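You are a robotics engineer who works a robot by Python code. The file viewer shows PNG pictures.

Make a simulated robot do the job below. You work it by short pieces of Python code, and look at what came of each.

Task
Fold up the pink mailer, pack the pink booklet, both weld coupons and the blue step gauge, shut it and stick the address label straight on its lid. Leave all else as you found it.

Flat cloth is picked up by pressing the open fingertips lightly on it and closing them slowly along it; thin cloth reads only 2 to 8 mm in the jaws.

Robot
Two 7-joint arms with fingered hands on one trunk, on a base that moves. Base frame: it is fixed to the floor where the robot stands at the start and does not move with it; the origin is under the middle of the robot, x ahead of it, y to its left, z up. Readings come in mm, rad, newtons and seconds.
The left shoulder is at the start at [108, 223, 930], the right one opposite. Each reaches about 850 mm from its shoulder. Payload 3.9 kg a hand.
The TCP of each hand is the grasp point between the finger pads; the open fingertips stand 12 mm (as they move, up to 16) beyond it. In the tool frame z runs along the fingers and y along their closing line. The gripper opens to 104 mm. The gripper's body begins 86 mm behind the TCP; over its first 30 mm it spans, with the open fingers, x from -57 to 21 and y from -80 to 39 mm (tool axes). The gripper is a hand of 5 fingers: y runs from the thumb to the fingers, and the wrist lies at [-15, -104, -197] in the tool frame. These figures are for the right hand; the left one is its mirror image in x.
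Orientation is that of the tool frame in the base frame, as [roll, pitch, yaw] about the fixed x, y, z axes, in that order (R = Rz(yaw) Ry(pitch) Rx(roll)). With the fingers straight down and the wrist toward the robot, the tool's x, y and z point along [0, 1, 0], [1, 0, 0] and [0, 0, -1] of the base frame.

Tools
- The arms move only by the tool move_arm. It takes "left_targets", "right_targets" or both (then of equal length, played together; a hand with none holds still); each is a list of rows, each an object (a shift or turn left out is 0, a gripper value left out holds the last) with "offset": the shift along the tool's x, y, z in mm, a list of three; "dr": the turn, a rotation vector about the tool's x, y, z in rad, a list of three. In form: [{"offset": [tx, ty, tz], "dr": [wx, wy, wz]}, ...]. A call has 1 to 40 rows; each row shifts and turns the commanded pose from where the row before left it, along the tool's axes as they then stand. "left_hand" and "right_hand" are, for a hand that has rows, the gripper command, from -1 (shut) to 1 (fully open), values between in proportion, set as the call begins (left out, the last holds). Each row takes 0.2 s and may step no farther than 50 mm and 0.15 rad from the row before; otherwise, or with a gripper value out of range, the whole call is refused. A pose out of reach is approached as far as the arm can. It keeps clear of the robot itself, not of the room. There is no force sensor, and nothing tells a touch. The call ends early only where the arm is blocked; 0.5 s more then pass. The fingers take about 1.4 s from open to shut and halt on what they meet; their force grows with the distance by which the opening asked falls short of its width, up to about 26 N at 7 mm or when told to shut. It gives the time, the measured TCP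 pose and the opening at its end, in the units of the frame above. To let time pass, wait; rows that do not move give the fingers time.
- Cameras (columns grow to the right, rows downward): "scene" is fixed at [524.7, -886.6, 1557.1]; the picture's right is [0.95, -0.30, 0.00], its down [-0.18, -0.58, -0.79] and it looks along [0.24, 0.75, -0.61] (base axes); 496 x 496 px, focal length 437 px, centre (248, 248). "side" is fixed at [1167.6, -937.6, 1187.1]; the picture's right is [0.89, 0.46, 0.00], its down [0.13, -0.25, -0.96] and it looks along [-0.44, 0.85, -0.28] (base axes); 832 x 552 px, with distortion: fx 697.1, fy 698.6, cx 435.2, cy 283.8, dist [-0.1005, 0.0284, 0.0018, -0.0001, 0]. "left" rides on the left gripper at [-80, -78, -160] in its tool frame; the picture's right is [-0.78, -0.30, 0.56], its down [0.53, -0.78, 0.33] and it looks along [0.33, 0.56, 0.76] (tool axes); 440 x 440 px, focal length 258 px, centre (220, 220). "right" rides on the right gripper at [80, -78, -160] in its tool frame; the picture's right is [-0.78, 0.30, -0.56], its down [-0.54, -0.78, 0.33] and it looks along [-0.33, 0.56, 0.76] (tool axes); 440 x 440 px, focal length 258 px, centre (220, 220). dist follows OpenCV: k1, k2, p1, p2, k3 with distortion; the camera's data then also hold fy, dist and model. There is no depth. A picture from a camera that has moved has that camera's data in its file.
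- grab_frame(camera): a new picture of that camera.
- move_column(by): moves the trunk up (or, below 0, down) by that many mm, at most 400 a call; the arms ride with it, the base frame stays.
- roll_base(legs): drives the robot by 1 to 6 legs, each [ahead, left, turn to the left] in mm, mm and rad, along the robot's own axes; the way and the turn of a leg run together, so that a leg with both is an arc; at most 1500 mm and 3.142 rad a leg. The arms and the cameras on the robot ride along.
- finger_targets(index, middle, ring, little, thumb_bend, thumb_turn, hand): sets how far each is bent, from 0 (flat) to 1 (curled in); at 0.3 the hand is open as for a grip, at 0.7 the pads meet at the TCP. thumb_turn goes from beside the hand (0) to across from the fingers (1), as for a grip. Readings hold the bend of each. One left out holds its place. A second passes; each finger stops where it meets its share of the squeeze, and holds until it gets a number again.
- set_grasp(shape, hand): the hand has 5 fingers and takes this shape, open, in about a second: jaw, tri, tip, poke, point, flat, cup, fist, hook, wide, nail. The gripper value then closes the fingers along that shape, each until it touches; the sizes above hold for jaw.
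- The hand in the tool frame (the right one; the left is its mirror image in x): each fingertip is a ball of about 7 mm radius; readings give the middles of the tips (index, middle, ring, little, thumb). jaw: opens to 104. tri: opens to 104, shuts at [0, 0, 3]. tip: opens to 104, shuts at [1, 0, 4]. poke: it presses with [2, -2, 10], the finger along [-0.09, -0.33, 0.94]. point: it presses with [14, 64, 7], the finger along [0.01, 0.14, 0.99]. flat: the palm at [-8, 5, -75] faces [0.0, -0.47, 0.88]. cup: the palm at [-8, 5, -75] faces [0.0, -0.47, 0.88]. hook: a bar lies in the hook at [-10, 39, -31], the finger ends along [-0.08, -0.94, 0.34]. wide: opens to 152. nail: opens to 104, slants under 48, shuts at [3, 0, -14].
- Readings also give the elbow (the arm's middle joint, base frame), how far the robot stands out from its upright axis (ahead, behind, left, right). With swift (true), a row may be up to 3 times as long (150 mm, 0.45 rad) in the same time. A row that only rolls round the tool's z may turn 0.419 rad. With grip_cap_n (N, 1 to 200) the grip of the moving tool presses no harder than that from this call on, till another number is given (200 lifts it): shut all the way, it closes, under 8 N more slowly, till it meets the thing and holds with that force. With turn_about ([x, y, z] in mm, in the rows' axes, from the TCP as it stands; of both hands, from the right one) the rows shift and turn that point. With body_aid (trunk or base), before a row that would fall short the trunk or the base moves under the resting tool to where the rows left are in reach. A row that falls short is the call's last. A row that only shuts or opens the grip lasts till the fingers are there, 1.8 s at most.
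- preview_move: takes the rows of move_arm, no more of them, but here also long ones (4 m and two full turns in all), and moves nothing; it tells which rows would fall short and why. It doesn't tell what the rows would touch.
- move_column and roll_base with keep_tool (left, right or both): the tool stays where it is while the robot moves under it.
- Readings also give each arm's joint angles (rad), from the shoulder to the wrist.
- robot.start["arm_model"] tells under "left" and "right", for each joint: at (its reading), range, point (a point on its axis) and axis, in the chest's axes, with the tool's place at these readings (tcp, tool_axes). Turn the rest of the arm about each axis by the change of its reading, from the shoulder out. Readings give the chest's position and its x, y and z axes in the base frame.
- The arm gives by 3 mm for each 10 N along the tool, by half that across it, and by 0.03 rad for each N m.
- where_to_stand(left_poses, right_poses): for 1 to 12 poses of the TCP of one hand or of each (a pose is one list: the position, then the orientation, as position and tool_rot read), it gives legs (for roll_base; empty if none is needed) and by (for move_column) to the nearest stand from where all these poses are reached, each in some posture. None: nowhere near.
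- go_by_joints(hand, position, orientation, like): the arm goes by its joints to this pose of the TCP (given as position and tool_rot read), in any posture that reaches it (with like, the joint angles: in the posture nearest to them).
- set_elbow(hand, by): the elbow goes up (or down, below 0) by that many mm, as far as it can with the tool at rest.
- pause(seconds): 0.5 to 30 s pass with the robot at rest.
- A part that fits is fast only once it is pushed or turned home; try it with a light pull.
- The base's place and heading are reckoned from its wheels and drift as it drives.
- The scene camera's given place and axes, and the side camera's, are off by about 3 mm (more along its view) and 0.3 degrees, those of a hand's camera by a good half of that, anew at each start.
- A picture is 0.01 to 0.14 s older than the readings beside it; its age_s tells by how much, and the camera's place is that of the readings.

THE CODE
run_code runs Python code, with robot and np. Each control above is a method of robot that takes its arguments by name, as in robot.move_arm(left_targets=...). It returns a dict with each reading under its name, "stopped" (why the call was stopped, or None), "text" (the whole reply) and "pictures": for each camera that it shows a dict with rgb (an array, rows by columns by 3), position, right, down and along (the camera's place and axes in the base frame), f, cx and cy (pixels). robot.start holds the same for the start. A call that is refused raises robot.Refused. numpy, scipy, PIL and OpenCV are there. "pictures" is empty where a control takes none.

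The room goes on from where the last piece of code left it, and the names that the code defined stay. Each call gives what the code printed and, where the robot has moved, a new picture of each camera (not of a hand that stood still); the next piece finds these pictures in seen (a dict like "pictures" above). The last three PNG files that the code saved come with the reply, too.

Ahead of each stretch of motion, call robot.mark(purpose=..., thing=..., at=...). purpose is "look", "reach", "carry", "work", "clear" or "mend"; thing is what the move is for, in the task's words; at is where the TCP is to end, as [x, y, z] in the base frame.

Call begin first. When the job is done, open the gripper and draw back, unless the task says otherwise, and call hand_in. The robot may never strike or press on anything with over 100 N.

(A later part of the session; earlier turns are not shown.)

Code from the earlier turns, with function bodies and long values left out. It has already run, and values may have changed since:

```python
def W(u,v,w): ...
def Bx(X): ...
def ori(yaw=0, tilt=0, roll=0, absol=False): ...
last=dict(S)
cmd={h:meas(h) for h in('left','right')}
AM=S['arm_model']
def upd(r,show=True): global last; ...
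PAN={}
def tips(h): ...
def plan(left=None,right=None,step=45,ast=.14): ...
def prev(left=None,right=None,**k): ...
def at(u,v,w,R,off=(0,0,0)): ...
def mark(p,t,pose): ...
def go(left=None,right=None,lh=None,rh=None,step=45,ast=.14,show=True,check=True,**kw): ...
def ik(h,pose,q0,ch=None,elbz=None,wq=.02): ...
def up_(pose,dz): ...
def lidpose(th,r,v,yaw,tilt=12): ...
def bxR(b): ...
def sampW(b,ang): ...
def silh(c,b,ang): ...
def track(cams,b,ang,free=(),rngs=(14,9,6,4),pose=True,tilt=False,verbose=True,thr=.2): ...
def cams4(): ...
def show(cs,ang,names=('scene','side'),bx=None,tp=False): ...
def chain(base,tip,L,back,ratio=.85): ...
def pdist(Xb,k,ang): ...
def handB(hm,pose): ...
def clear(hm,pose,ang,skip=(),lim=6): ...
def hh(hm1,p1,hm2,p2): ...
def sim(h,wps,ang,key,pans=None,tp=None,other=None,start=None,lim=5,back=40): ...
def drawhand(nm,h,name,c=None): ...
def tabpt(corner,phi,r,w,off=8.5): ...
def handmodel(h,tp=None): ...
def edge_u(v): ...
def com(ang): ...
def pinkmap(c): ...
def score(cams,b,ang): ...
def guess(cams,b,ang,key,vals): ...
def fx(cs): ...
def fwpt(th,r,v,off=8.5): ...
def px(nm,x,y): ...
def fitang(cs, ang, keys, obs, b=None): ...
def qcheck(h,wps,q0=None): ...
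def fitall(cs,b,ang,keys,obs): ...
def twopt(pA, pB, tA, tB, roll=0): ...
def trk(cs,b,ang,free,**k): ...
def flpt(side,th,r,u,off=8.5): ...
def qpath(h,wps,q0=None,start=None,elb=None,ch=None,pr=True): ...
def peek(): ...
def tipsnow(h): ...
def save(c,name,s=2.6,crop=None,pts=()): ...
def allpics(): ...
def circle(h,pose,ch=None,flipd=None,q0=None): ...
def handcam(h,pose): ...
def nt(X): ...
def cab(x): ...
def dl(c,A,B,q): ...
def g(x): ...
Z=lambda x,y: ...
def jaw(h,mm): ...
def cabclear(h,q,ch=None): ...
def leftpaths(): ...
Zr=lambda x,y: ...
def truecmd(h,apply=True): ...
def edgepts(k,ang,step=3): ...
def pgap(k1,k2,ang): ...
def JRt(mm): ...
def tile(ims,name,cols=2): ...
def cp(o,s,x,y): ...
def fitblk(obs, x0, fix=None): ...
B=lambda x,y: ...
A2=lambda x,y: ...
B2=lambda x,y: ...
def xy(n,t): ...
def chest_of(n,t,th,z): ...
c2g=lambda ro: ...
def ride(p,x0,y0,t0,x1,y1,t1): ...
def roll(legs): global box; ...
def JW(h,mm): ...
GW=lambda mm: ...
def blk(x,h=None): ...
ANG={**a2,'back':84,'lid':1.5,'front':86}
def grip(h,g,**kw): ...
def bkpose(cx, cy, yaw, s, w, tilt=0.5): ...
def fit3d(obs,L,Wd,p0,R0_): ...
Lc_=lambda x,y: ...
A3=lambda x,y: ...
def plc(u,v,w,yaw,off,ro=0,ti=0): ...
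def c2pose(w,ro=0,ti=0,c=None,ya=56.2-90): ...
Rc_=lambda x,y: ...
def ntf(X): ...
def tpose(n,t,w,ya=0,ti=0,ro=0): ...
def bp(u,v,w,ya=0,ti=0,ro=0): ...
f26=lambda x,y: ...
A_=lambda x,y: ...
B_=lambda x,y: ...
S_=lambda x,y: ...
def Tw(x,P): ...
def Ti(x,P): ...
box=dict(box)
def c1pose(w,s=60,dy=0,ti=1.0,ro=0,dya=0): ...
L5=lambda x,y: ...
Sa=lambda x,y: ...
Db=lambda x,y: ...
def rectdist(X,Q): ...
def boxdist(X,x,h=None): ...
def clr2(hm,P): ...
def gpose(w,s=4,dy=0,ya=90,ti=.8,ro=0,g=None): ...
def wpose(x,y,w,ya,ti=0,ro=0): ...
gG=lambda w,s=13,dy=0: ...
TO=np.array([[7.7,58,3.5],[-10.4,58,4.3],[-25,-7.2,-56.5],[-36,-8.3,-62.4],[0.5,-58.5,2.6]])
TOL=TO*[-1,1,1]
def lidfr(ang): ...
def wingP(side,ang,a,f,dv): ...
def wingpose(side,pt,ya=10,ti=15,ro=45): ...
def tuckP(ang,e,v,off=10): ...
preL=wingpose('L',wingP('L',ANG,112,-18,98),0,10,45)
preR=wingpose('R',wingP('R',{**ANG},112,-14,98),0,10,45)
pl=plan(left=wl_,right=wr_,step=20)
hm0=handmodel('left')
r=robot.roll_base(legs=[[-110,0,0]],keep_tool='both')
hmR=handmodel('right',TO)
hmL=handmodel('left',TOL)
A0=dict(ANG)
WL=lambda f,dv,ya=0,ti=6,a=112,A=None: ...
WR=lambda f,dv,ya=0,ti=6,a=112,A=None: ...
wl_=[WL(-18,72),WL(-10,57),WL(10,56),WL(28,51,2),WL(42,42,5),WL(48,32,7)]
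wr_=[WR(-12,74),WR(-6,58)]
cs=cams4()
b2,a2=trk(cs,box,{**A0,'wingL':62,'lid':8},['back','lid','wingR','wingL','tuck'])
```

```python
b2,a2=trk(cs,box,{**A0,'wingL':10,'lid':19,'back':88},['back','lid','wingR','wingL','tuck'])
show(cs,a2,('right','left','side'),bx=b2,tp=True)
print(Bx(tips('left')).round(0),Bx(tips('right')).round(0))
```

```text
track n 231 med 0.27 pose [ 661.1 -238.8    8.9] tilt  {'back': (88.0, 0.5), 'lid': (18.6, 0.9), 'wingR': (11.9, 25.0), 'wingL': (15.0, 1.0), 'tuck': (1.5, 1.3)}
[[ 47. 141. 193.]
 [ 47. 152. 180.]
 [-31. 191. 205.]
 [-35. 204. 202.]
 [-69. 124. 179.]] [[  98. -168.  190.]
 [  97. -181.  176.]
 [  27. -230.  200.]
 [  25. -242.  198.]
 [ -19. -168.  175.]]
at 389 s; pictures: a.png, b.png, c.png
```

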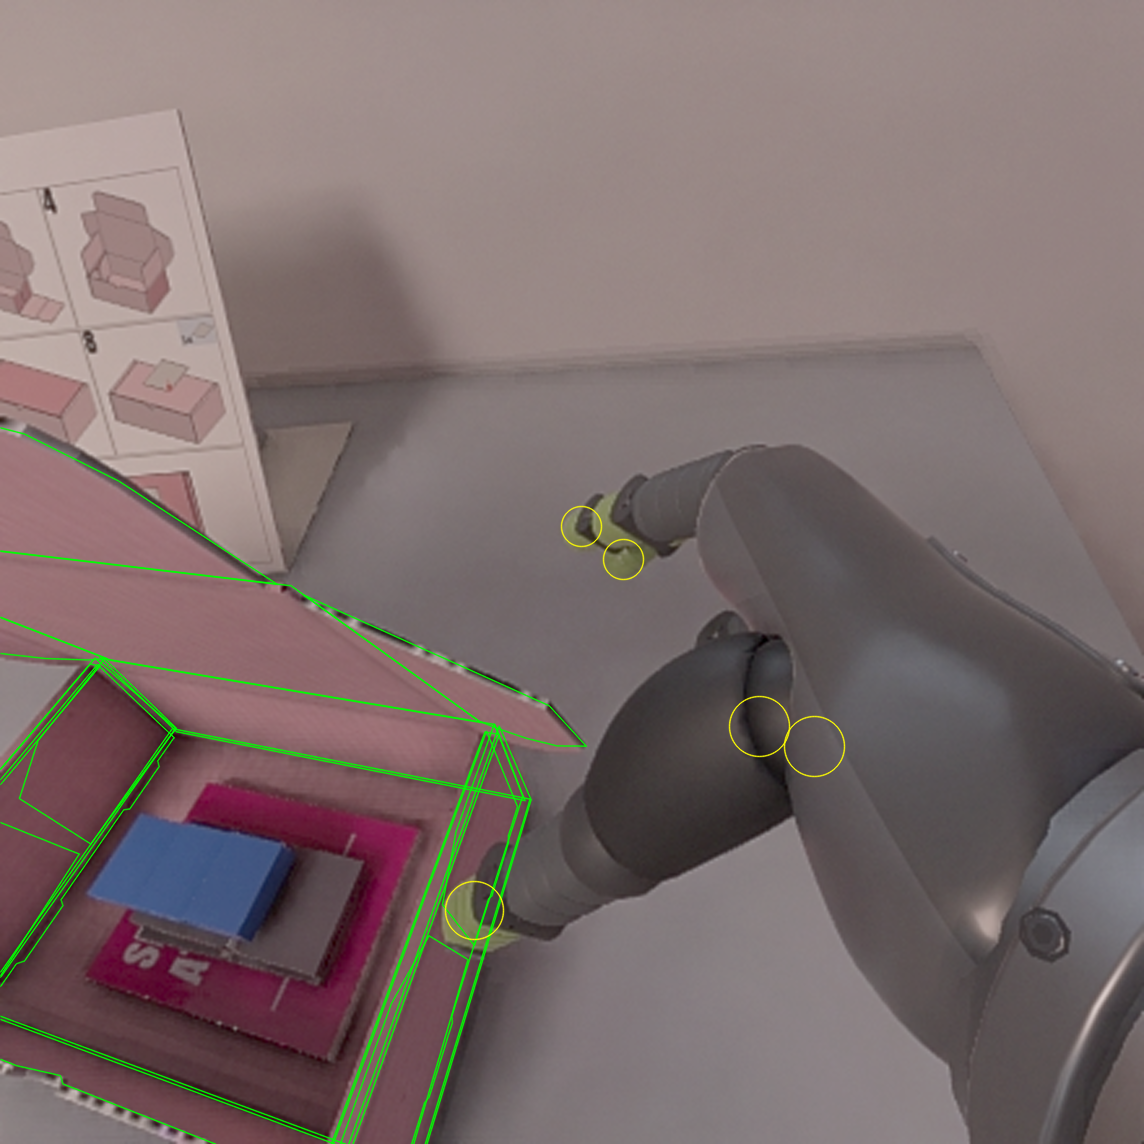

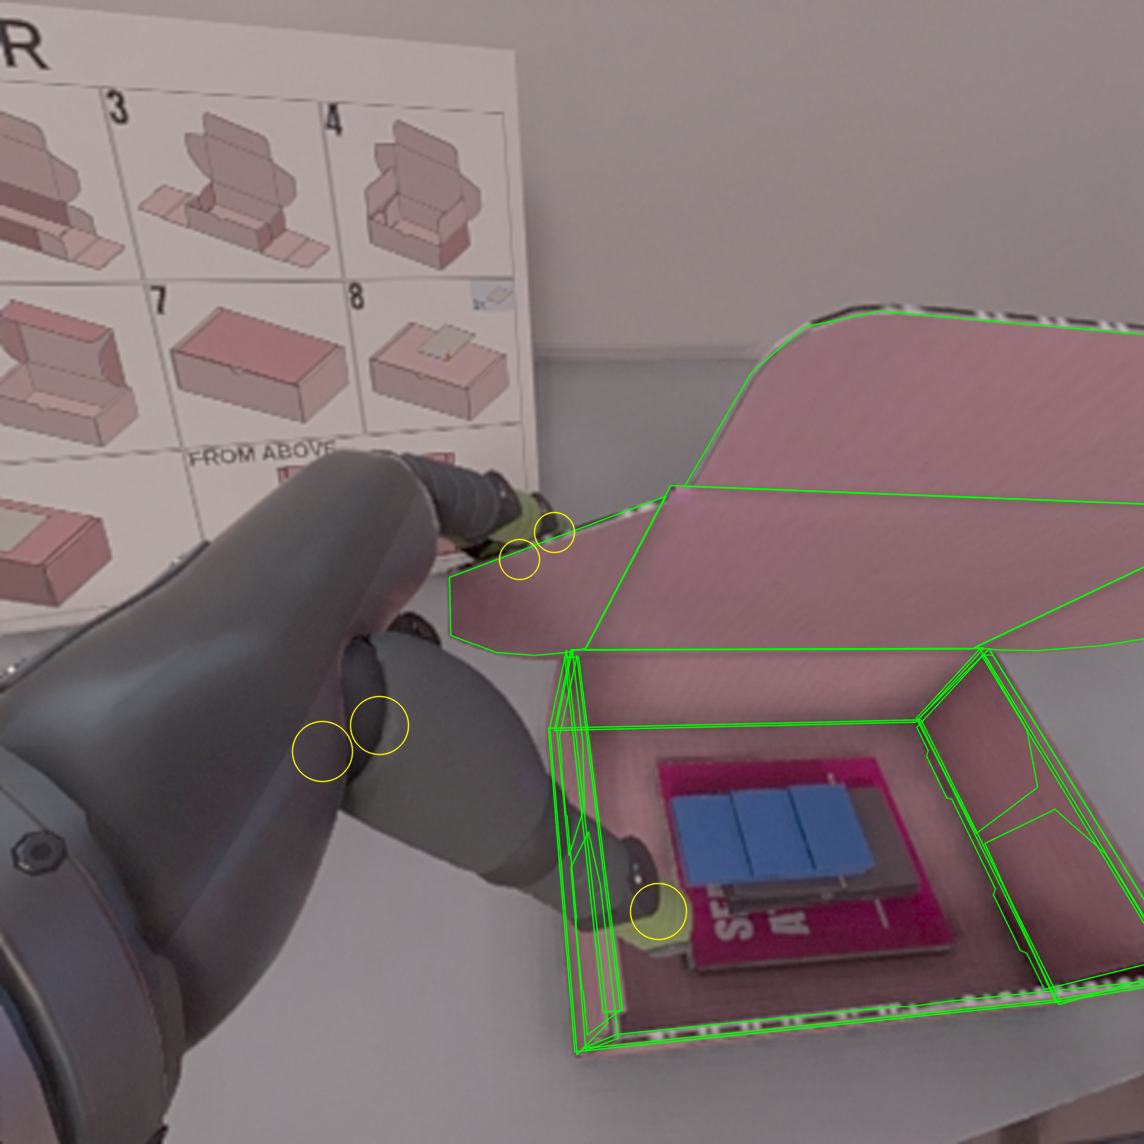

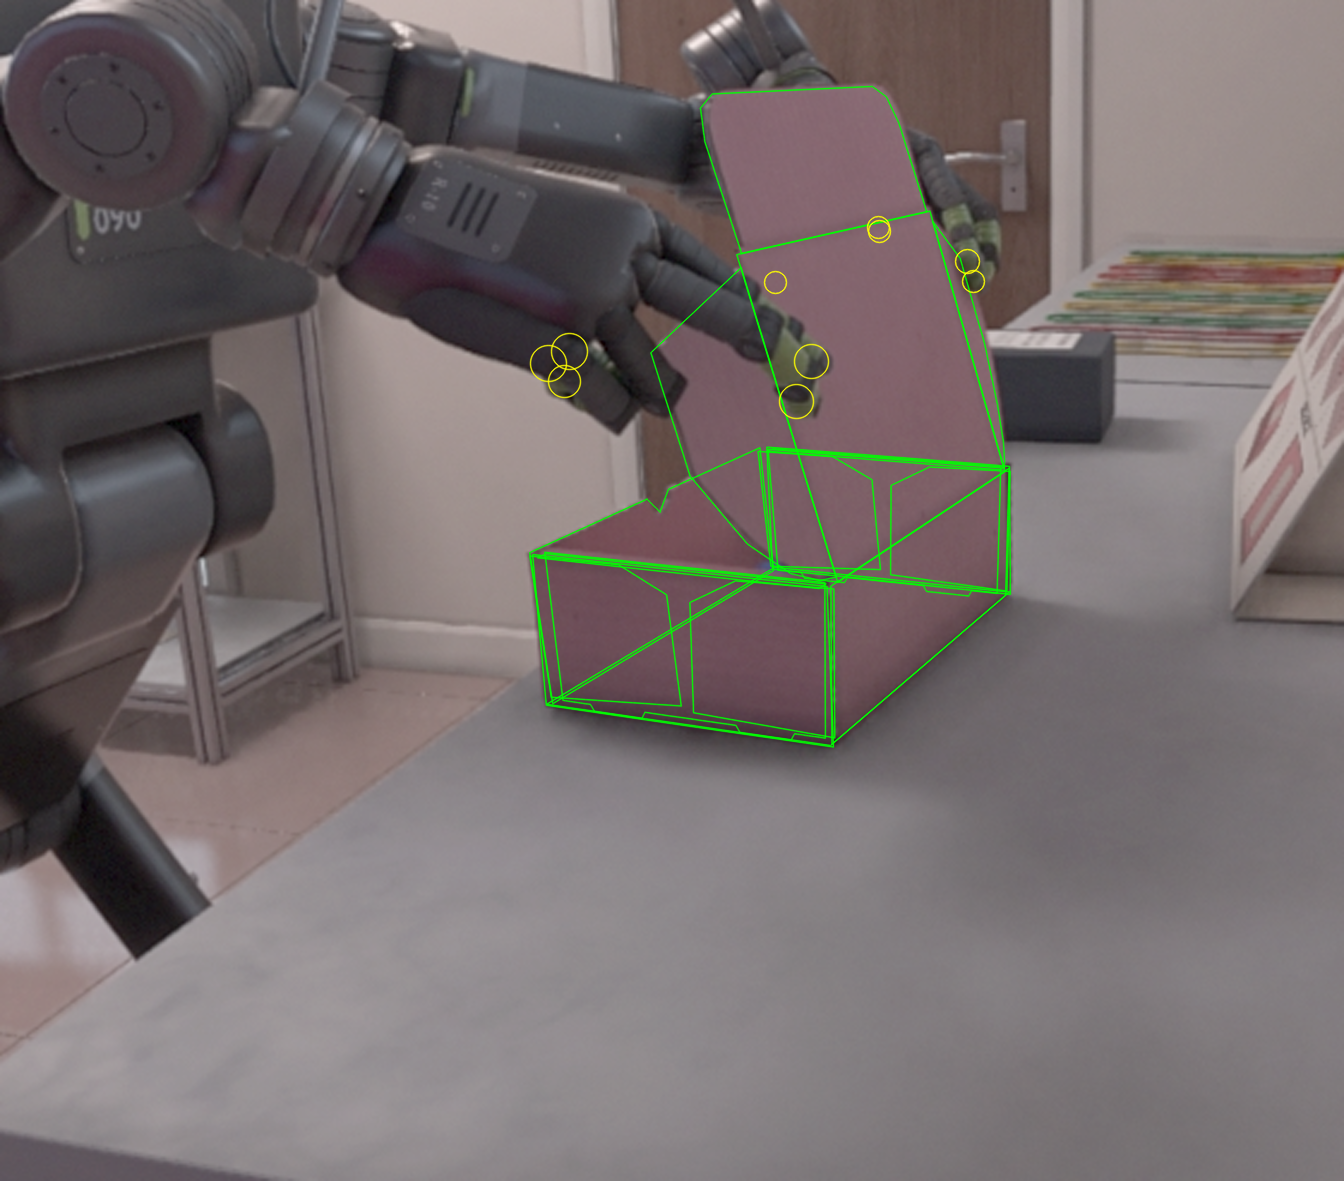

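```python
box=dict(b2); ANG=dict(a2); ANG['wingR']=11
def lidP(ang,a,v,f):
    o,ea,en=lidfr(ang); return o+a*ea+f*en+np.array([0,v,0])
A1={**ANG,'back':86,'lid':6}
for ya,ti,ro in((0,25,45),(0,35,45),(-15,25,45),(-20,15,45),(-15,25,30)):
    o=[]
    for A in(ANG,A1):
        P=at(*lidP(A,108,-90,10.2),ori(ya,ti,ro),TO[4]); o.append(clear(hmR,P,A,lim=10))
    q,e,el=ik('right',P,last['right_joint angles']); lo,hi=np.array(AM['right']['range']).T; m=np.minimum(q-lo,hi-q)
    print(ya,ti,ro,Bx(P[0]).round(0),o,'j%d %.2f e%.0f'%(m.argmin()+1,m.min(),e),hh(hmR,P,hmL,wingpose('L',wingP('L',A1,112,46,0),10,8,45)))
```

```text
0 25 45 [ 121. -110.  204.] [{'lid': (-4.8, 'thumb2'), 'tuck': (9.2, 'thumb2'), 'wingR': (-9.9, 'thumb2')}, {'lid': (-0.0, 'thumb2'), 'wingR': (-2.4, 'thumb2')}] j4 0.96 e0 (187, 'thumb3', 'index3')
0 35 45 [ 115. -116.  210.] [{'lid': (-0.2, 'thumb2'), 'wingR': (-2.4, 'thumb2')}, {'lid': (0.2, 'thumb3'), 'wingR': (4.6, 'thumb2')}] j4 0.83 e0 (187, 'thumb3', 'index3')
-15 25 45 [ 114. -122.  204.] [{'lid': (-0.2, 'thumb2'), 'tuck': (9.4, 'thumb2'), 'wingR': (-2.0, 'thumb2')}, {'lid': (0.2, 'thumb3'), 'wingR': (0.8, 'little2')}] j4 0.82 e0 (187, 'thumb3', 'index3')
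-20 15 45 [ 117. -121.  198.] [{'lid': (-2.8, 'thumb2'), 'tuck': (9.2, 'thumb2'), 'wingR': (-7.1, 'thumb2')}, {'lid': (0.2, 'thumb3'), 'wingR': (1.1, 'thumb2')}] j4 0.89 e0 (187, 'thumb3', 'index3')
-15 25 30 [ 115. -117.  209.] [{'lid': (-4.3, 'thumb2'), 'tuck': (-1.9, 'thumb1'), 'wingR': (-4.4, 'thumb2')}, {'lid': (0.2, 'thumb3'), 'tuck': (7.3, 'thumb2'), 'wingR': (4.7, 'thumb2')}] j6 0.79 e0 (174, 'cam', 'cam')
at 389 s; pictures: none, as the robot has not moved
```

```python
def sub(hm,ex): m=np.array([not any(str(n).startswith(e) for e in ex) for n in hm[2]]); return hm[0][m],hm[1][m],hm[2][m]
def mind(hm,P,A,pans=None):
    Xb=handB(hm,P); o=(999,)
    for k in (pans or PAN):
        d=pdist(Xb,k,A)-hm[1]; i=d.argmin(); o=min(o,(round(float(d[i]),1),k,str(hm[2][i])))
    return o
hmRx=sub(hmR,['thumb3']); res=[]
for ya in(-20,-10,0,10):
  for ti in(25,35,45):
    for ro in(40,55,70):
      for a_,v_ in((108,-92),(125,-92)):
        m=min(mind(hmRx,at(*lidP(A,a_,v_,10.2),ori(ya,ti,ro),TO[4]),A,['lid','wingR','tuck','rimR']) for A in(ANG,A1)); res.append((m,ya,ti,ro,a_))
for r_ in sorted(res,reverse=True)[:14]: print(r_)
```

```text
((9.1, 'wingR', 'ring2'), -20, 45, 55, 125)
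((8.0, 'lid', 'thumb2'), -20, 45, 40, 125)
((6.0, 'lid', 'thumb2'), -10, 45, 40, 125)
((4.2, 'lid', 'thumb2'), -20, 35, 40, 125)
((4.1, 'wingR', 'ring2'), -20, 45, 40, 108)
((3.7, 'wingR', 'little2'), 0, 45, 55, 125)
((3.7, 'lid', 'thumb2'), 0, 45, 40, 125)
((3.5, 'wingR', 'ring2'), -10, 45, 55, 125)
((2.6, 'wingR', 'ring2'), -20, 35, 55, 125)
((2.5, 'wingR', 'little2'), -10, 35, 55, 125)
((1.9, 'wingR', 'ring2'), 0, 45, 40, 108)
((1.9, 'lid', 'thumb2'), -10, 35, 40, 125)
((1.2, 'wingR', 'ring2'), -10, 35, 40, 108)
((1.0, 'wingR', 'ring2'), -10, 45, 40, 108)
at 389 s; pictures: none, as the robot has not moved
```

```python
RS=ori(-15,42,45)
SR=lambda A,f=10.2,a=125,v=-92: at(*lidP(A,a,v,f),RS,TO[4])
Am={**ANG,'back':87.5,'lid':12}
WL1=lambda f,dv,ya=7,ti=6,a=112: wingpose('L',wingP('L',A1,a,f,dv),ya,ti,45)
wr_=[at(-2,-135,190,ori(-8,26,45),TO[4]),SR(ANG,17),SR(Am),SR(A1),None,None,None]
wl_=[None,None,WL1(31,38,7),WL1(36,36,7),WL1(45,24,9),WL1(48,11,11),WL1(47,0,12)]
print(Bx(cmd['left'][0]),[Bx(w[0]).round(0) for w in wl_ if w])
for P,A in zip(plan(right=wr_[:2],step=15)['right'],[ANG]*30): print(mind(hmR,P,A,['lid','wingR','tuck','rimR']),end=' ')
print(); qpath('right',wr_[:4]); qpath('left',wl_[2:])
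sim('left',wl_[3:],{**A1,'wingL':45},'wingL',tp=TOL,start=wl_[3]);
```

```text
[-15.35166412 138.32670664 185.29929337] [array([-10., 145., 181.]), array([-15., 143., 181.]), array([-24., 129., 181.]), array([-27., 114., 181.]), array([-26., 102., 181.])]
(26.4, 'wingR', 'ring2') (24.1, 'wingR', 'ring2') (23.4, 'wingR', 'ring2') (24.2, 'wingR', 'ring2') (19.5, 'wingR', 'ring2') (17.1, 'wingR', 'ring2') (7.0, 'lid', 'thumb3') 
0 [ 0.89  0.91 -0.66  1.93  0.58 -0.92  1.5 ] elb [ 369. -709. 1055.] j4 0.58 e0
1 [ 0.9   0.68 -0.79  1.99 -0.08 -1.24  1.83] elb [ 399. -646. 1020.] j4 0.52 e0
2 [ 0.93  0.64 -0.78  1.91 -0.07 -1.2   1.8 ] elb [ 409. -635. 1024.] j4 0.61 e0
3 [ 0.96  0.61 -0.78  1.83 -0.06 -1.16  1.78] elb [ 416. -626. 1027.] j4 0.68 e0
0 [ 1.23  0.86 -1.1   1.98  0.87 -0.94  1.6 ] elb [ 270.  220. 1107.] j4 0.54 e0
1 [ 1.23  0.86 -1.1   2.    0.86 -0.95  1.62] elb [ 269.  220. 1106.] j4 0.52 e0
2 [ 1.23  0.83 -1.11  2.04  0.77 -1.02  1.72] elb [ 277.  214. 1103.] j4 0.47 e0
3 [ 1.23  0.78 -1.12  2.06  0.7  -1.09  1.8 ] elb [ 289.  203. 1100.] j4 0.45 e0
4 [ 1.23  0.73 -1.13  2.06  0.67 -1.13  1.84] elb [ 300.  194. 1098.] j4 0.46 e0
0 wingL 54.5 (np.float64(0.2), 'wingL', 'index3') {} 
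1 wingL 71.5 (np.float64(0.3), 'wingL', 'index3') {} 
2 wingL 87.0 (np.float64(0.3), 'wingL', 'index3') {} 
3 wingL 100.5 (np.float64(0.4), 'wingL', 'index3') {}
at 389 s; pictures: none, as the robot has not moved
```

```python
mark('work','pink mailer',wl_[-1])
go(left=wl_,right=wr_,step=[35,30,10,10,12,12,12])
cs=cams4()
b2,a2=trk(cs,box,{**A1,'wingL':98},['back','lid','wingR','wingL','tuck'])
show(cs,a2,('right','left','scene'),bx=b2,tp=True)
print(Bx(tips('left')).round(0),Bx(tips('right')).round(0))
```

```text
t 392.9 stopped: None
left box [-23.4 101.6 181.2] err(box) [ 2.2 -0.4  0.6] rot 0.9 w 101.2 q [ 1.24  0.72 -1.12  2.06  0.65 -1.16  1.85] elb [ 304.  194. 1096.]
right box [  99.3 -129.9  231.3] err(box) [-1.7  1.3  0.2] rot 0.4 w 96.2 q [ 0.89  0.55 -0.65  1.85 -0.07 -1.16  1.67] elb [ 410. -609. 1005.]
track n 137 med 0.43 pose [ 654.6 -260.9   25.4] tilt  {'back': (72.6, 2.3), 'lid': (3.7, 3.3), 'wingR': (43.4, 2.0), 'wingL': (98.0, 25.0), 'tuck': (60.4, 2.3)}
[[ 26. 107. 188.]
 [ 33. 121. 177.]
 [-49. 154. 203.]
 [-54. 165. 199.]
 [-79.  83. 175.]] [[ 139. -160.  265.]
 [ 136. -173.  251.]
 [  48. -162.  239.]
 [  40. -171.  235.]
 [  65.  -92.  203.]]
at 395 s; pictures: scene, right, left, side, a.png, b.png, c.png
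```

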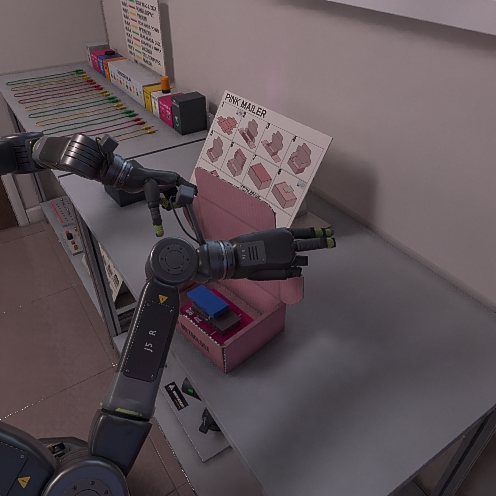

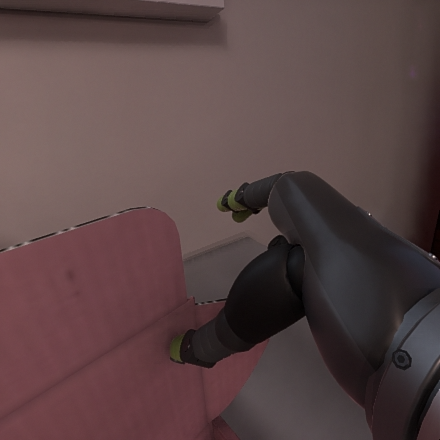

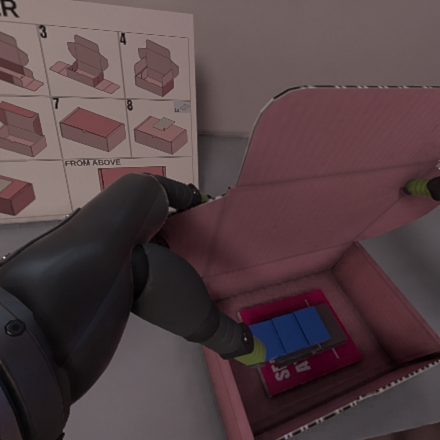

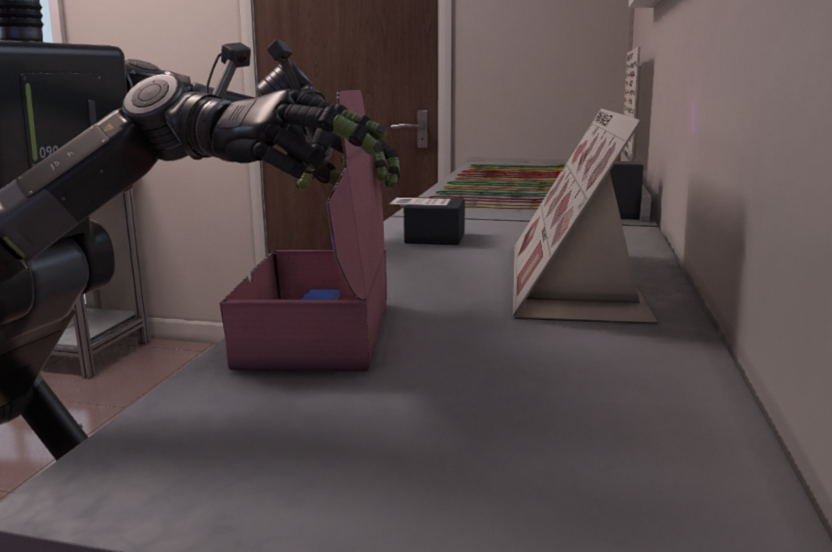

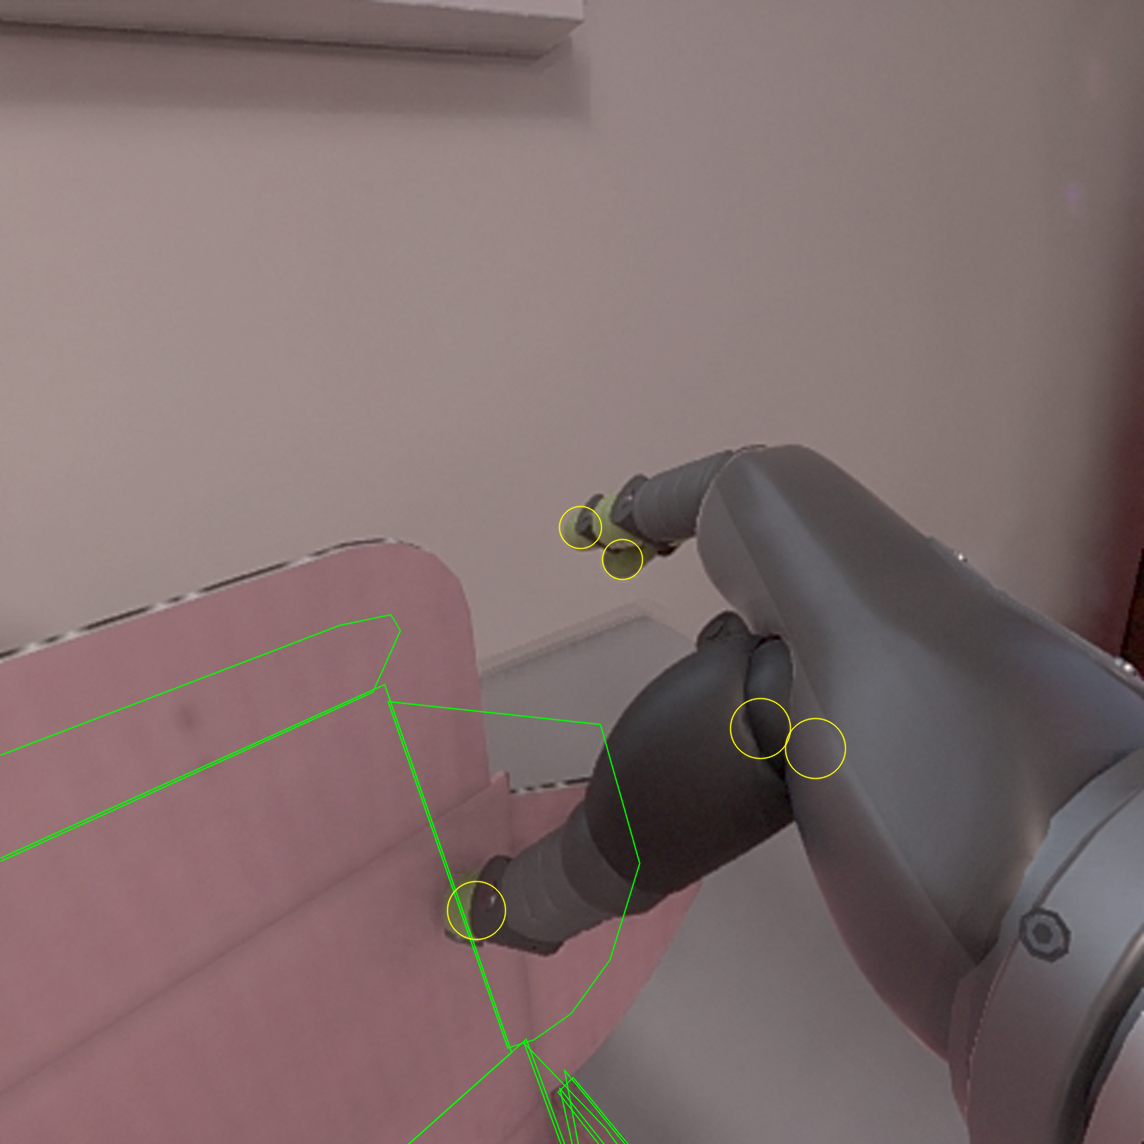

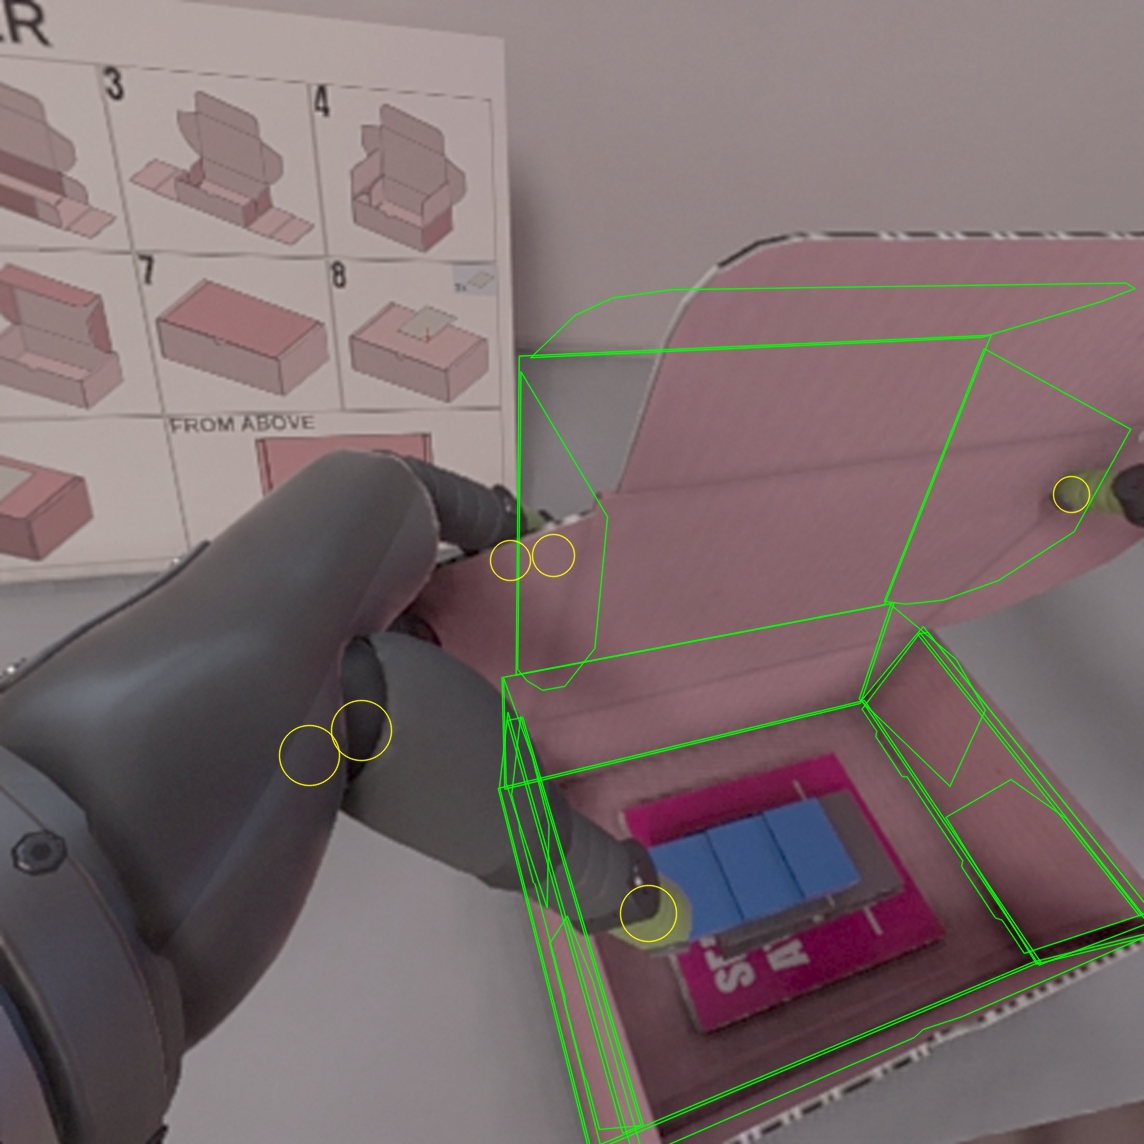

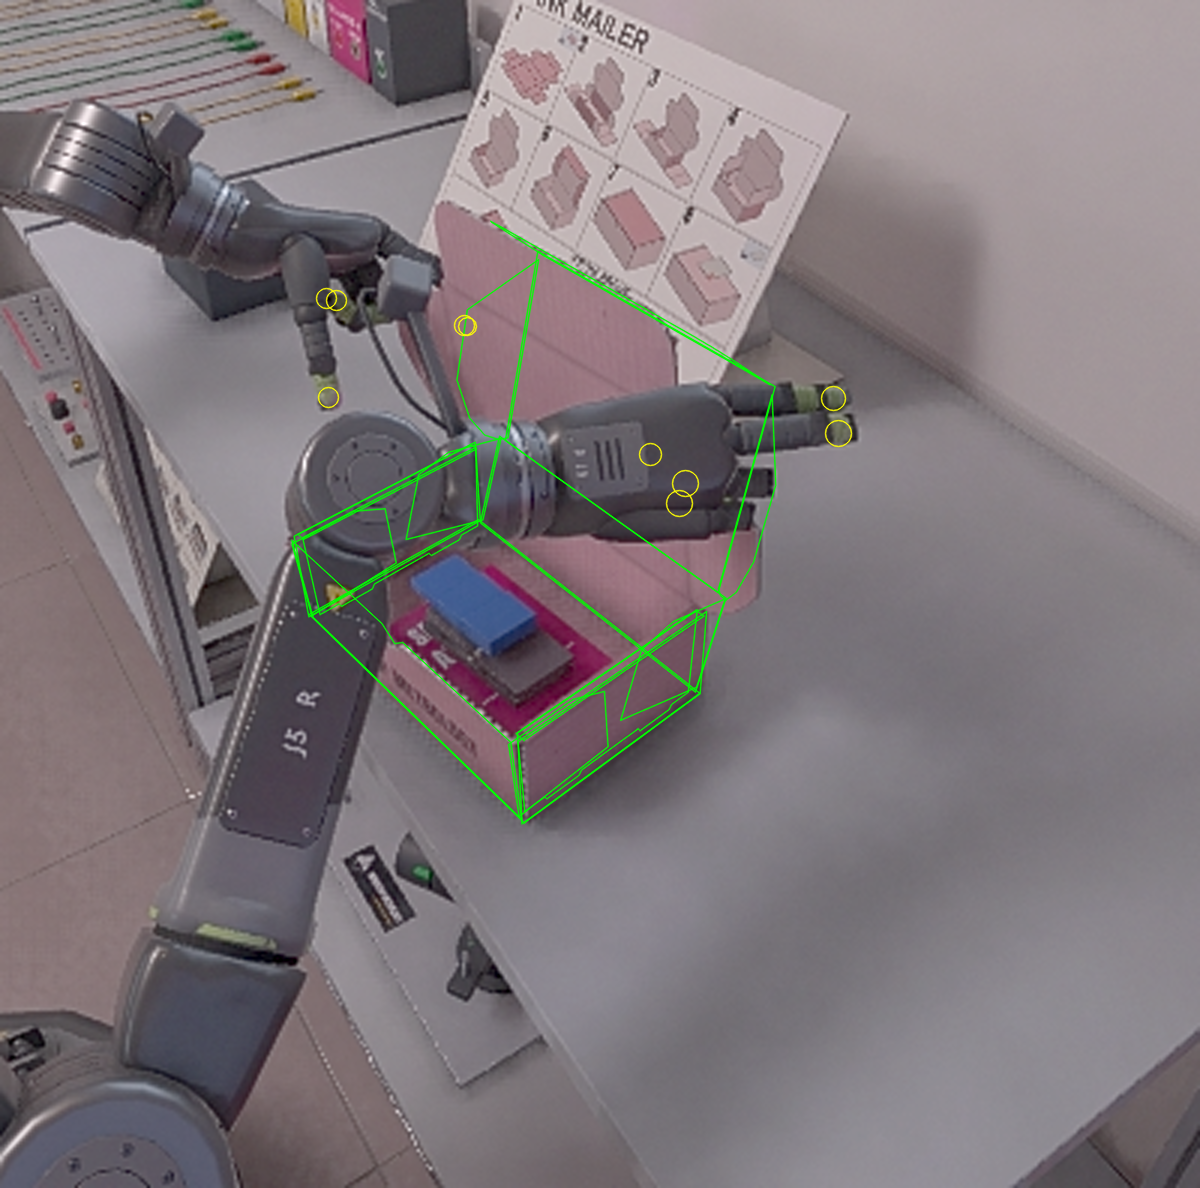

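```python
b2,a2=trk(cs,b2,{**A1,'wingL':20,'lid':8,'back':88,'tuck':0,'wingR':11},['back','lid','wingR','wingL','tuck'],rngs=(20,14,9,6,4))
show(cs,a2,('side','left','scene'),bx=b2,tp=True)
box=dict(b2); ANG=dict(a2)
print(Bx(tips('left')).round(0),Bx(tips('right')).round(0))
print([ntf(W(u,v,0)) for u in(-78,78) for v in(-120,120)])
```

```text
track n 195 med 0.45 pose [ 654.9 -262.7   26.2] tilt  {'back': (88.2, 0.5), 'lid': (8.2, 1.3), 'wingR': (15.7, 1.8), 'wingL': (7.1, 1.8), 'tuck': (4.9, 3.3)}
[[ 73. 113. 188.]
 [ 84. 125. 177.]
 [ 15. 180. 203.]
 [ 14. 192. 199.]
 [-35. 121. 175.]] [[ 101. -175.  265.]
 [  94. -186.  251.]
 [  14. -150.  239.]
 [   4. -156.  235.]
 [  51.  -89.  203.]]
[array([ 501.9, -564.7]), array([ 459.2, -328.6]), array([ 655.4, -537. ]), array([ 612.7, -300.8])]
at 395 s; pictures: a.png, b.png, c.png
```

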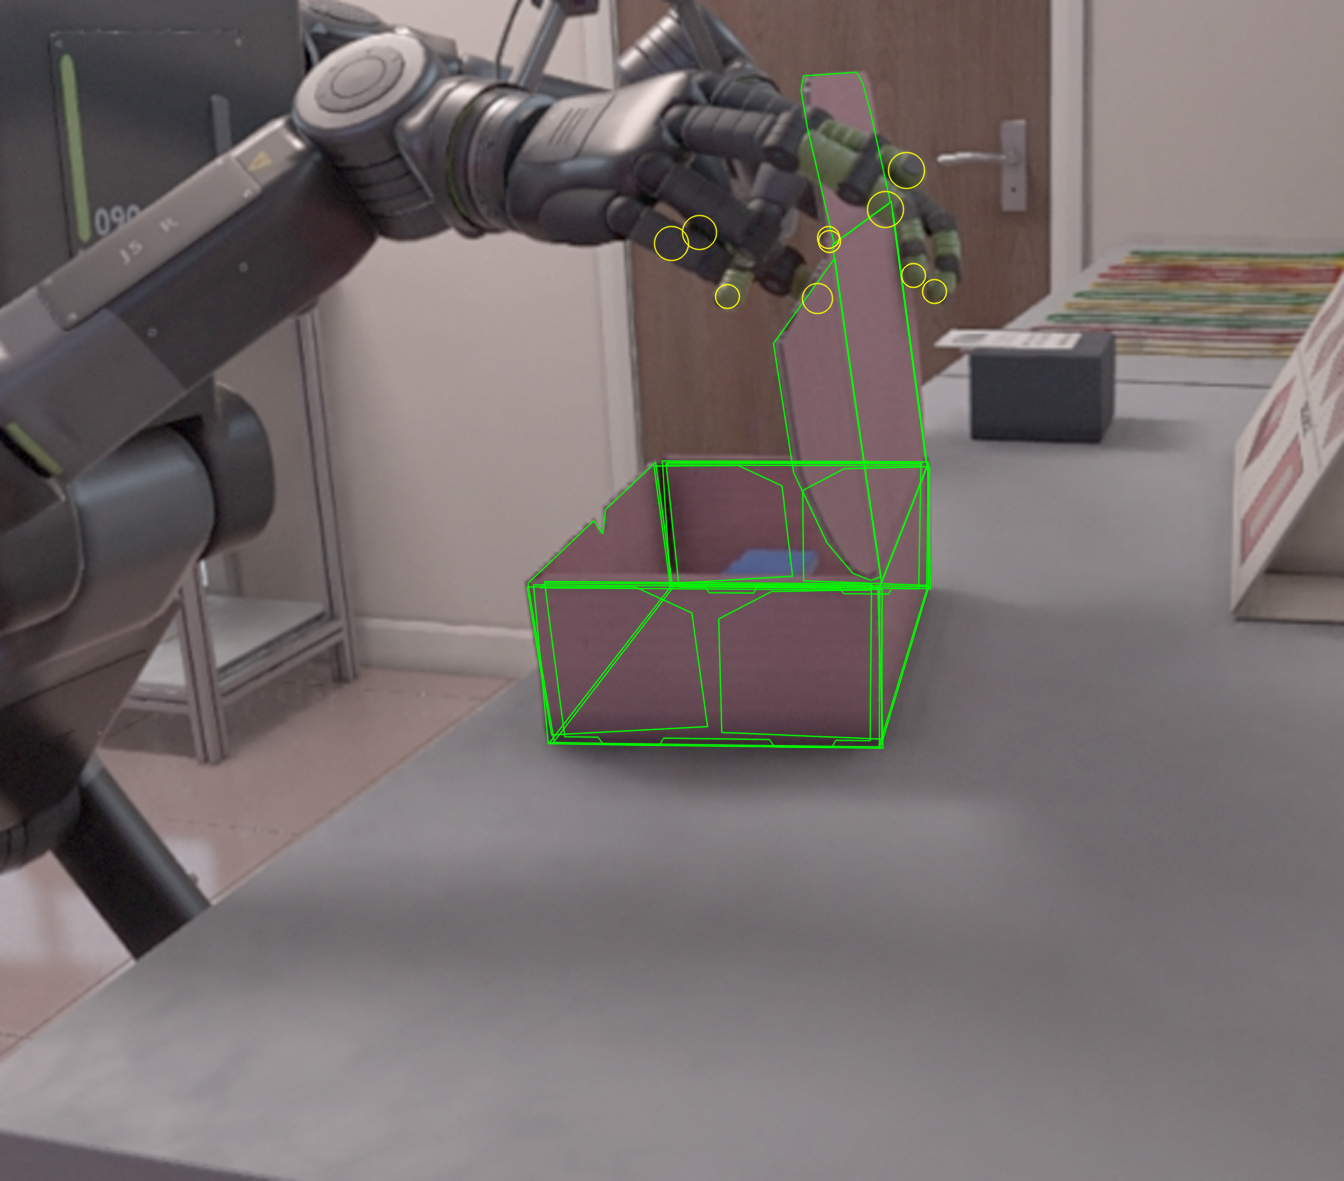

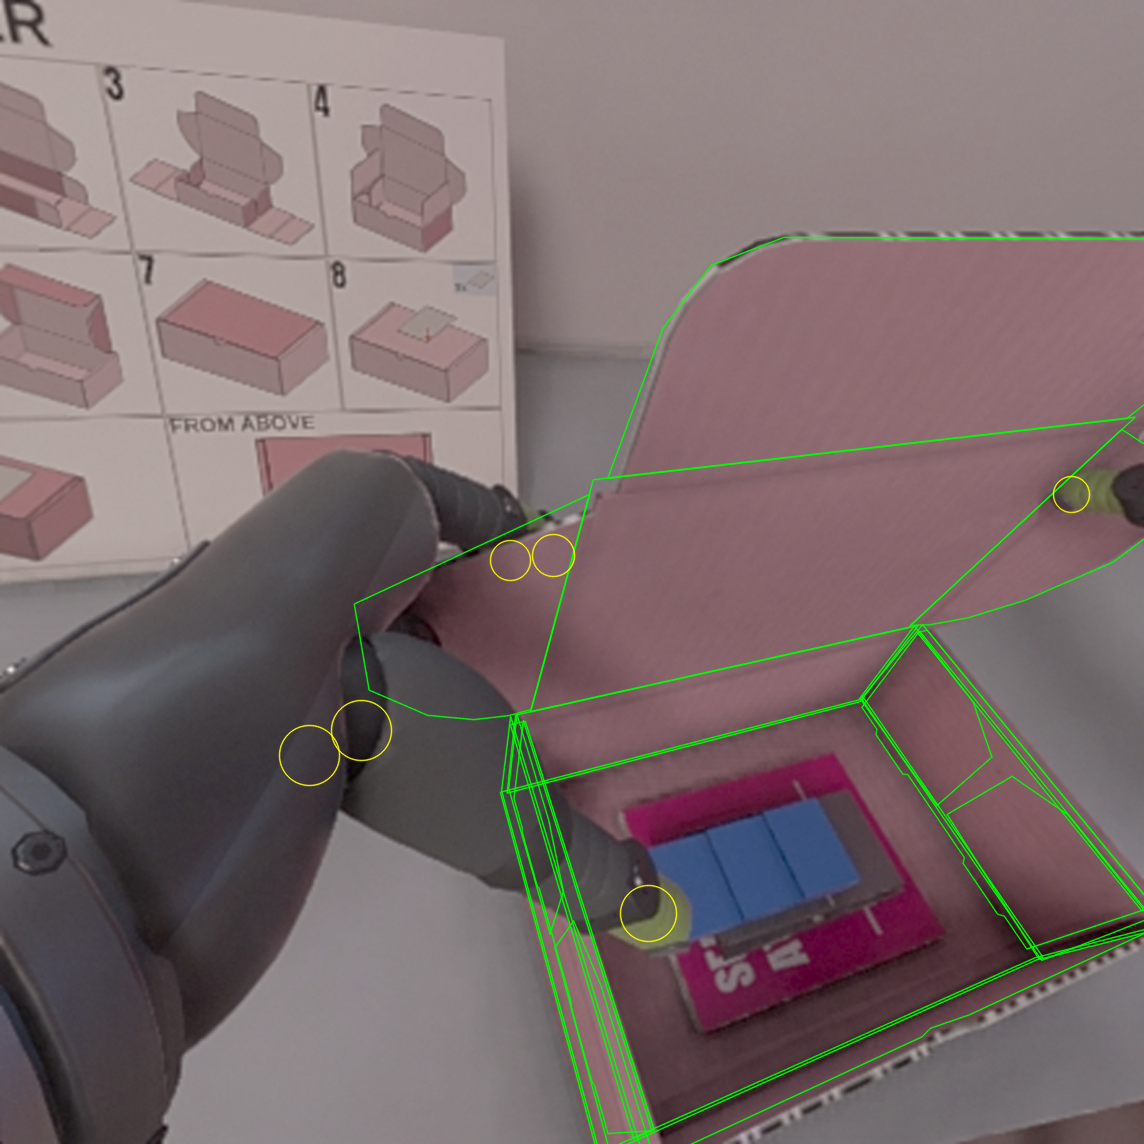

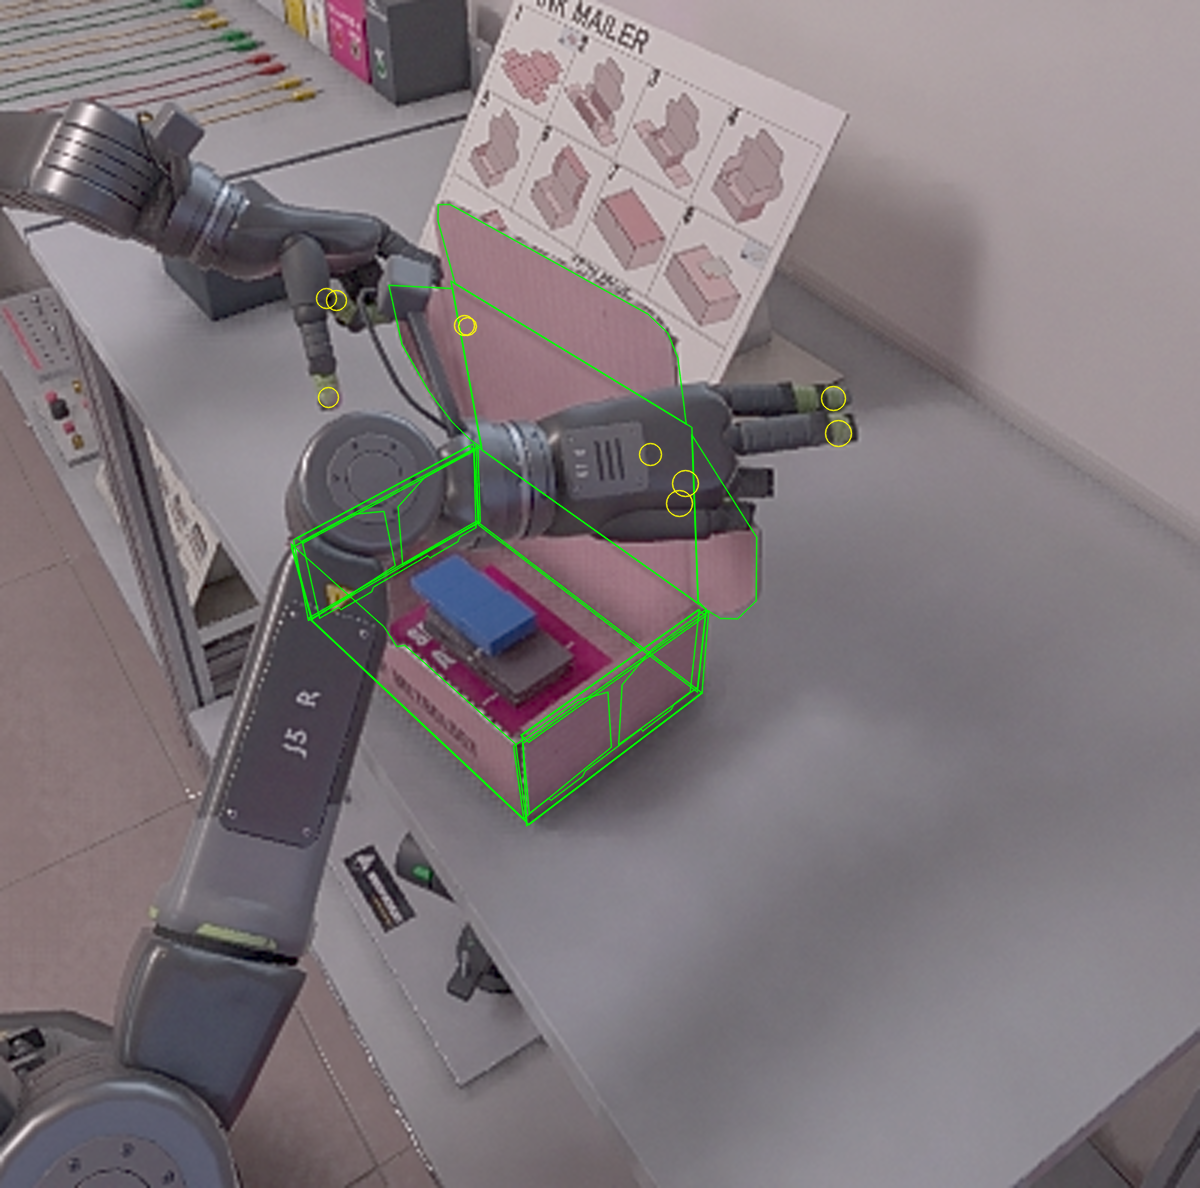

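```python
def idxpt(hm,tip,s):
    P=hm[0][[str(n).startswith('index') for n in hm[2]]]; d=np.linalg.norm(P-tip,axis=1); o=np.argsort(d); return np.array([np.interp(s,d[o],P[o,i]) for i in range(3)])
CP={'L':idxpt(hmL,TOL[0],22),'R':idxpt(hmR,TO[0],22)}; print(CP)
SG={'L':1,'R':-1}; HN={'L':'left','R':'right'}; HM={'L':hmL,'R':hmR}
def edgeP(side,A,a=116,d=68.5):
    ph=np.radians(A['wing'+side]); return wingP(side,A,a,d*np.sin(ph),d*np.cos(ph))
def clap(side,A,gap=0,ya=0,ti=32,ro=6,du=0,a=116):
    s=SG[side]; return at(*(edgeP(side,A,a)+[du,s*(8.5+gap),0]),ori(s*ya,ti,-s*ro),CP[side])
def margins(h,q):
    lo,hi=np.array(AM[h]['range']).T; m=np.minimum(q-lo,hi-q); return 'j%d %.2f'%(m.argmin()+1,m.min())
q={s:last[HN[s]+'_joint angles'] for s in 'LR'}
for ph,L_ in((12,10),(40,8),(70,8),(90,8),(100,8),(100,30),(100,50)):
    A={**ANG,'wingL':ph,'wingR':ph,'lid':L_,'back':89,'tuck':0}; P={}
    for s in 'LR':
        P[s]=clap(s,A,gap=0 if ph<90 else 2.5); q[s],e,el=ik(HN[s],P[s],q[s])
        print(ph,L_,s,Bx(P[s][0]).round(0),clear(HM[s],P[s],A,lim=8),q[s].round(2),margins(HN[s],q[s]),'e%.0f'%e,ntf(el),el[2].round())
    print('     hh',hh(hmL,P['L'],hmR,P['R']))
```

```text
{'L': array([ -8.39718246,  57.94846376, -18.27224478]), 'R': array([  9.37686294,  58.60007247, -18.67137754])}
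12 10 L [  7. 189. 144.] {'wingL': (-0.4, 'index2')} [ 1.15  0.5  -1.27  2.2   0.   -1.93  1.51] j6 0.08 e0 [359.6  38. ] 1054.0
12 10 R [   7. -190.  143.] {'wingR': (-0.5, 'index2')} [ 0.76  0.88 -0.53  1.77  0.86 -0.76  0.37] j4 0.74 e0 [ 144.5 -775.2] 1028.0
     hh (177, 'cam', 'cam')
40 8 L [-18. 174. 141.] {'wingL': (-0.6, 'index2')} [ 1.    0.38 -1.16  2.22 -0.17 -2.01  1.36] j6 0.00 e0 [346.9   3.3] 1009.0
40 8 R [ -19. -175.  140.] {'wingR': (-0.6, 'index2')} [ 0.69  0.95 -0.53  1.9   0.8  -0.76  0.48] j4 0.62 e0 [ 122.7 -786.7] 1033.0
     hh (148, 'cam', 'cam')
70 8 L [-39. 145. 138.] {'wingL': (-0.8, 'index2')} [ 0.83  0.19 -1.05  2.18 -0.41 -2.01  1.14] j6 0.00 e0 [318.8 -53.6] 959.0
70 8 R [ -39. -146.  138.] {'wingR': (-0.9, 'index2')} [ 0.65  0.98 -0.54  2.02  0.69 -0.8   0.62] j4 0.49 e0 [ 111.7 -790.3] 1032.0
     hh (90, 'cam', 'cam')
90 8 L [-43. 125. 138.] {'wingL': (1.1, 'index3')} [ 0.84  0.13 -1.07  2.12 -0.44 -2.01  1.14] j6 0.00 e0 [318.7 -74.9] 959.0
90 8 R [ -43. -125.  137.] {'wingR': (0.7, 'index3')} [ 0.65  0.95 -0.56  2.08  0.62 -0.85  0.68] j4 0.43 e0 [ 115.8 -785.8] 1026.0
     hh (48, 'cam', 'cam')
100 8 L [-42. 113. 138.] {'wingL': (-0.7, 'index3')} [ 0.85  0.1  -1.08  2.08 -0.44 -2.    1.15] j6 0.01 e0 [320.1 -85. ] 961.0
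100 8 R [ -42. -114.  137.] {'wingR': (-1.0, 'index3')} [ 0.66  0.92 -0.57  2.1   0.59 -0.88  0.7 ] j4 0.42 e0 [ 121.8 -780.7] 1021.0
     hh (24, 'cam', 'cam')
100 30 L [-76. 113. 100.] {'wingL': (0.7, 'index3')} [ 0.74  0.09 -1.17  2.11 -0.56 -2.01  1.19] j6 0.00 e0 [293.5 -84.5] 934.0
100 30 R [ -76. -114.   99.] {'wingR': (0.4, 'index3')} [ 0.52  1.05 -0.6   2.18  0.45 -0.75  0.86] j4 0.34 e0 [  80.3 -799.1] 1033.0
     hh (24, 'cam', 'cam')
100 50 L [-92. 113.  56.] {'ftL': (2.2, 'middle3'), 'outL': (-1.7, 'middle3'), 'rimL': (-1.7, 'middle3'), 'inL': (0.5, 'index3'), 'wingL': (1.1, 'index2')} [ 0.66  0.12 -1.25  2.08 -0.63 -1.97  1.29] j6 0.04 e0 [273.2 -73. ] 917.0
100 50 R [ -93. -114.   56.] {'ftR': (2.6, 'middle3'), 'outR': (-1.3, 'middle3'), 'rimR': (-1.3, 'middle3'), 'inR': (0.8, 'index3'), 'wingR': (1.0, 'index2')} [ 0.41  1.09 -0.66  2.17  0.26 -0.64  1.  ] j4 0.34 e0 [  58.9 -803.5] 1035.0
     hh (24, 'cam', 'cam')
at 395 s; pictures: none, as the robot has not moved
```

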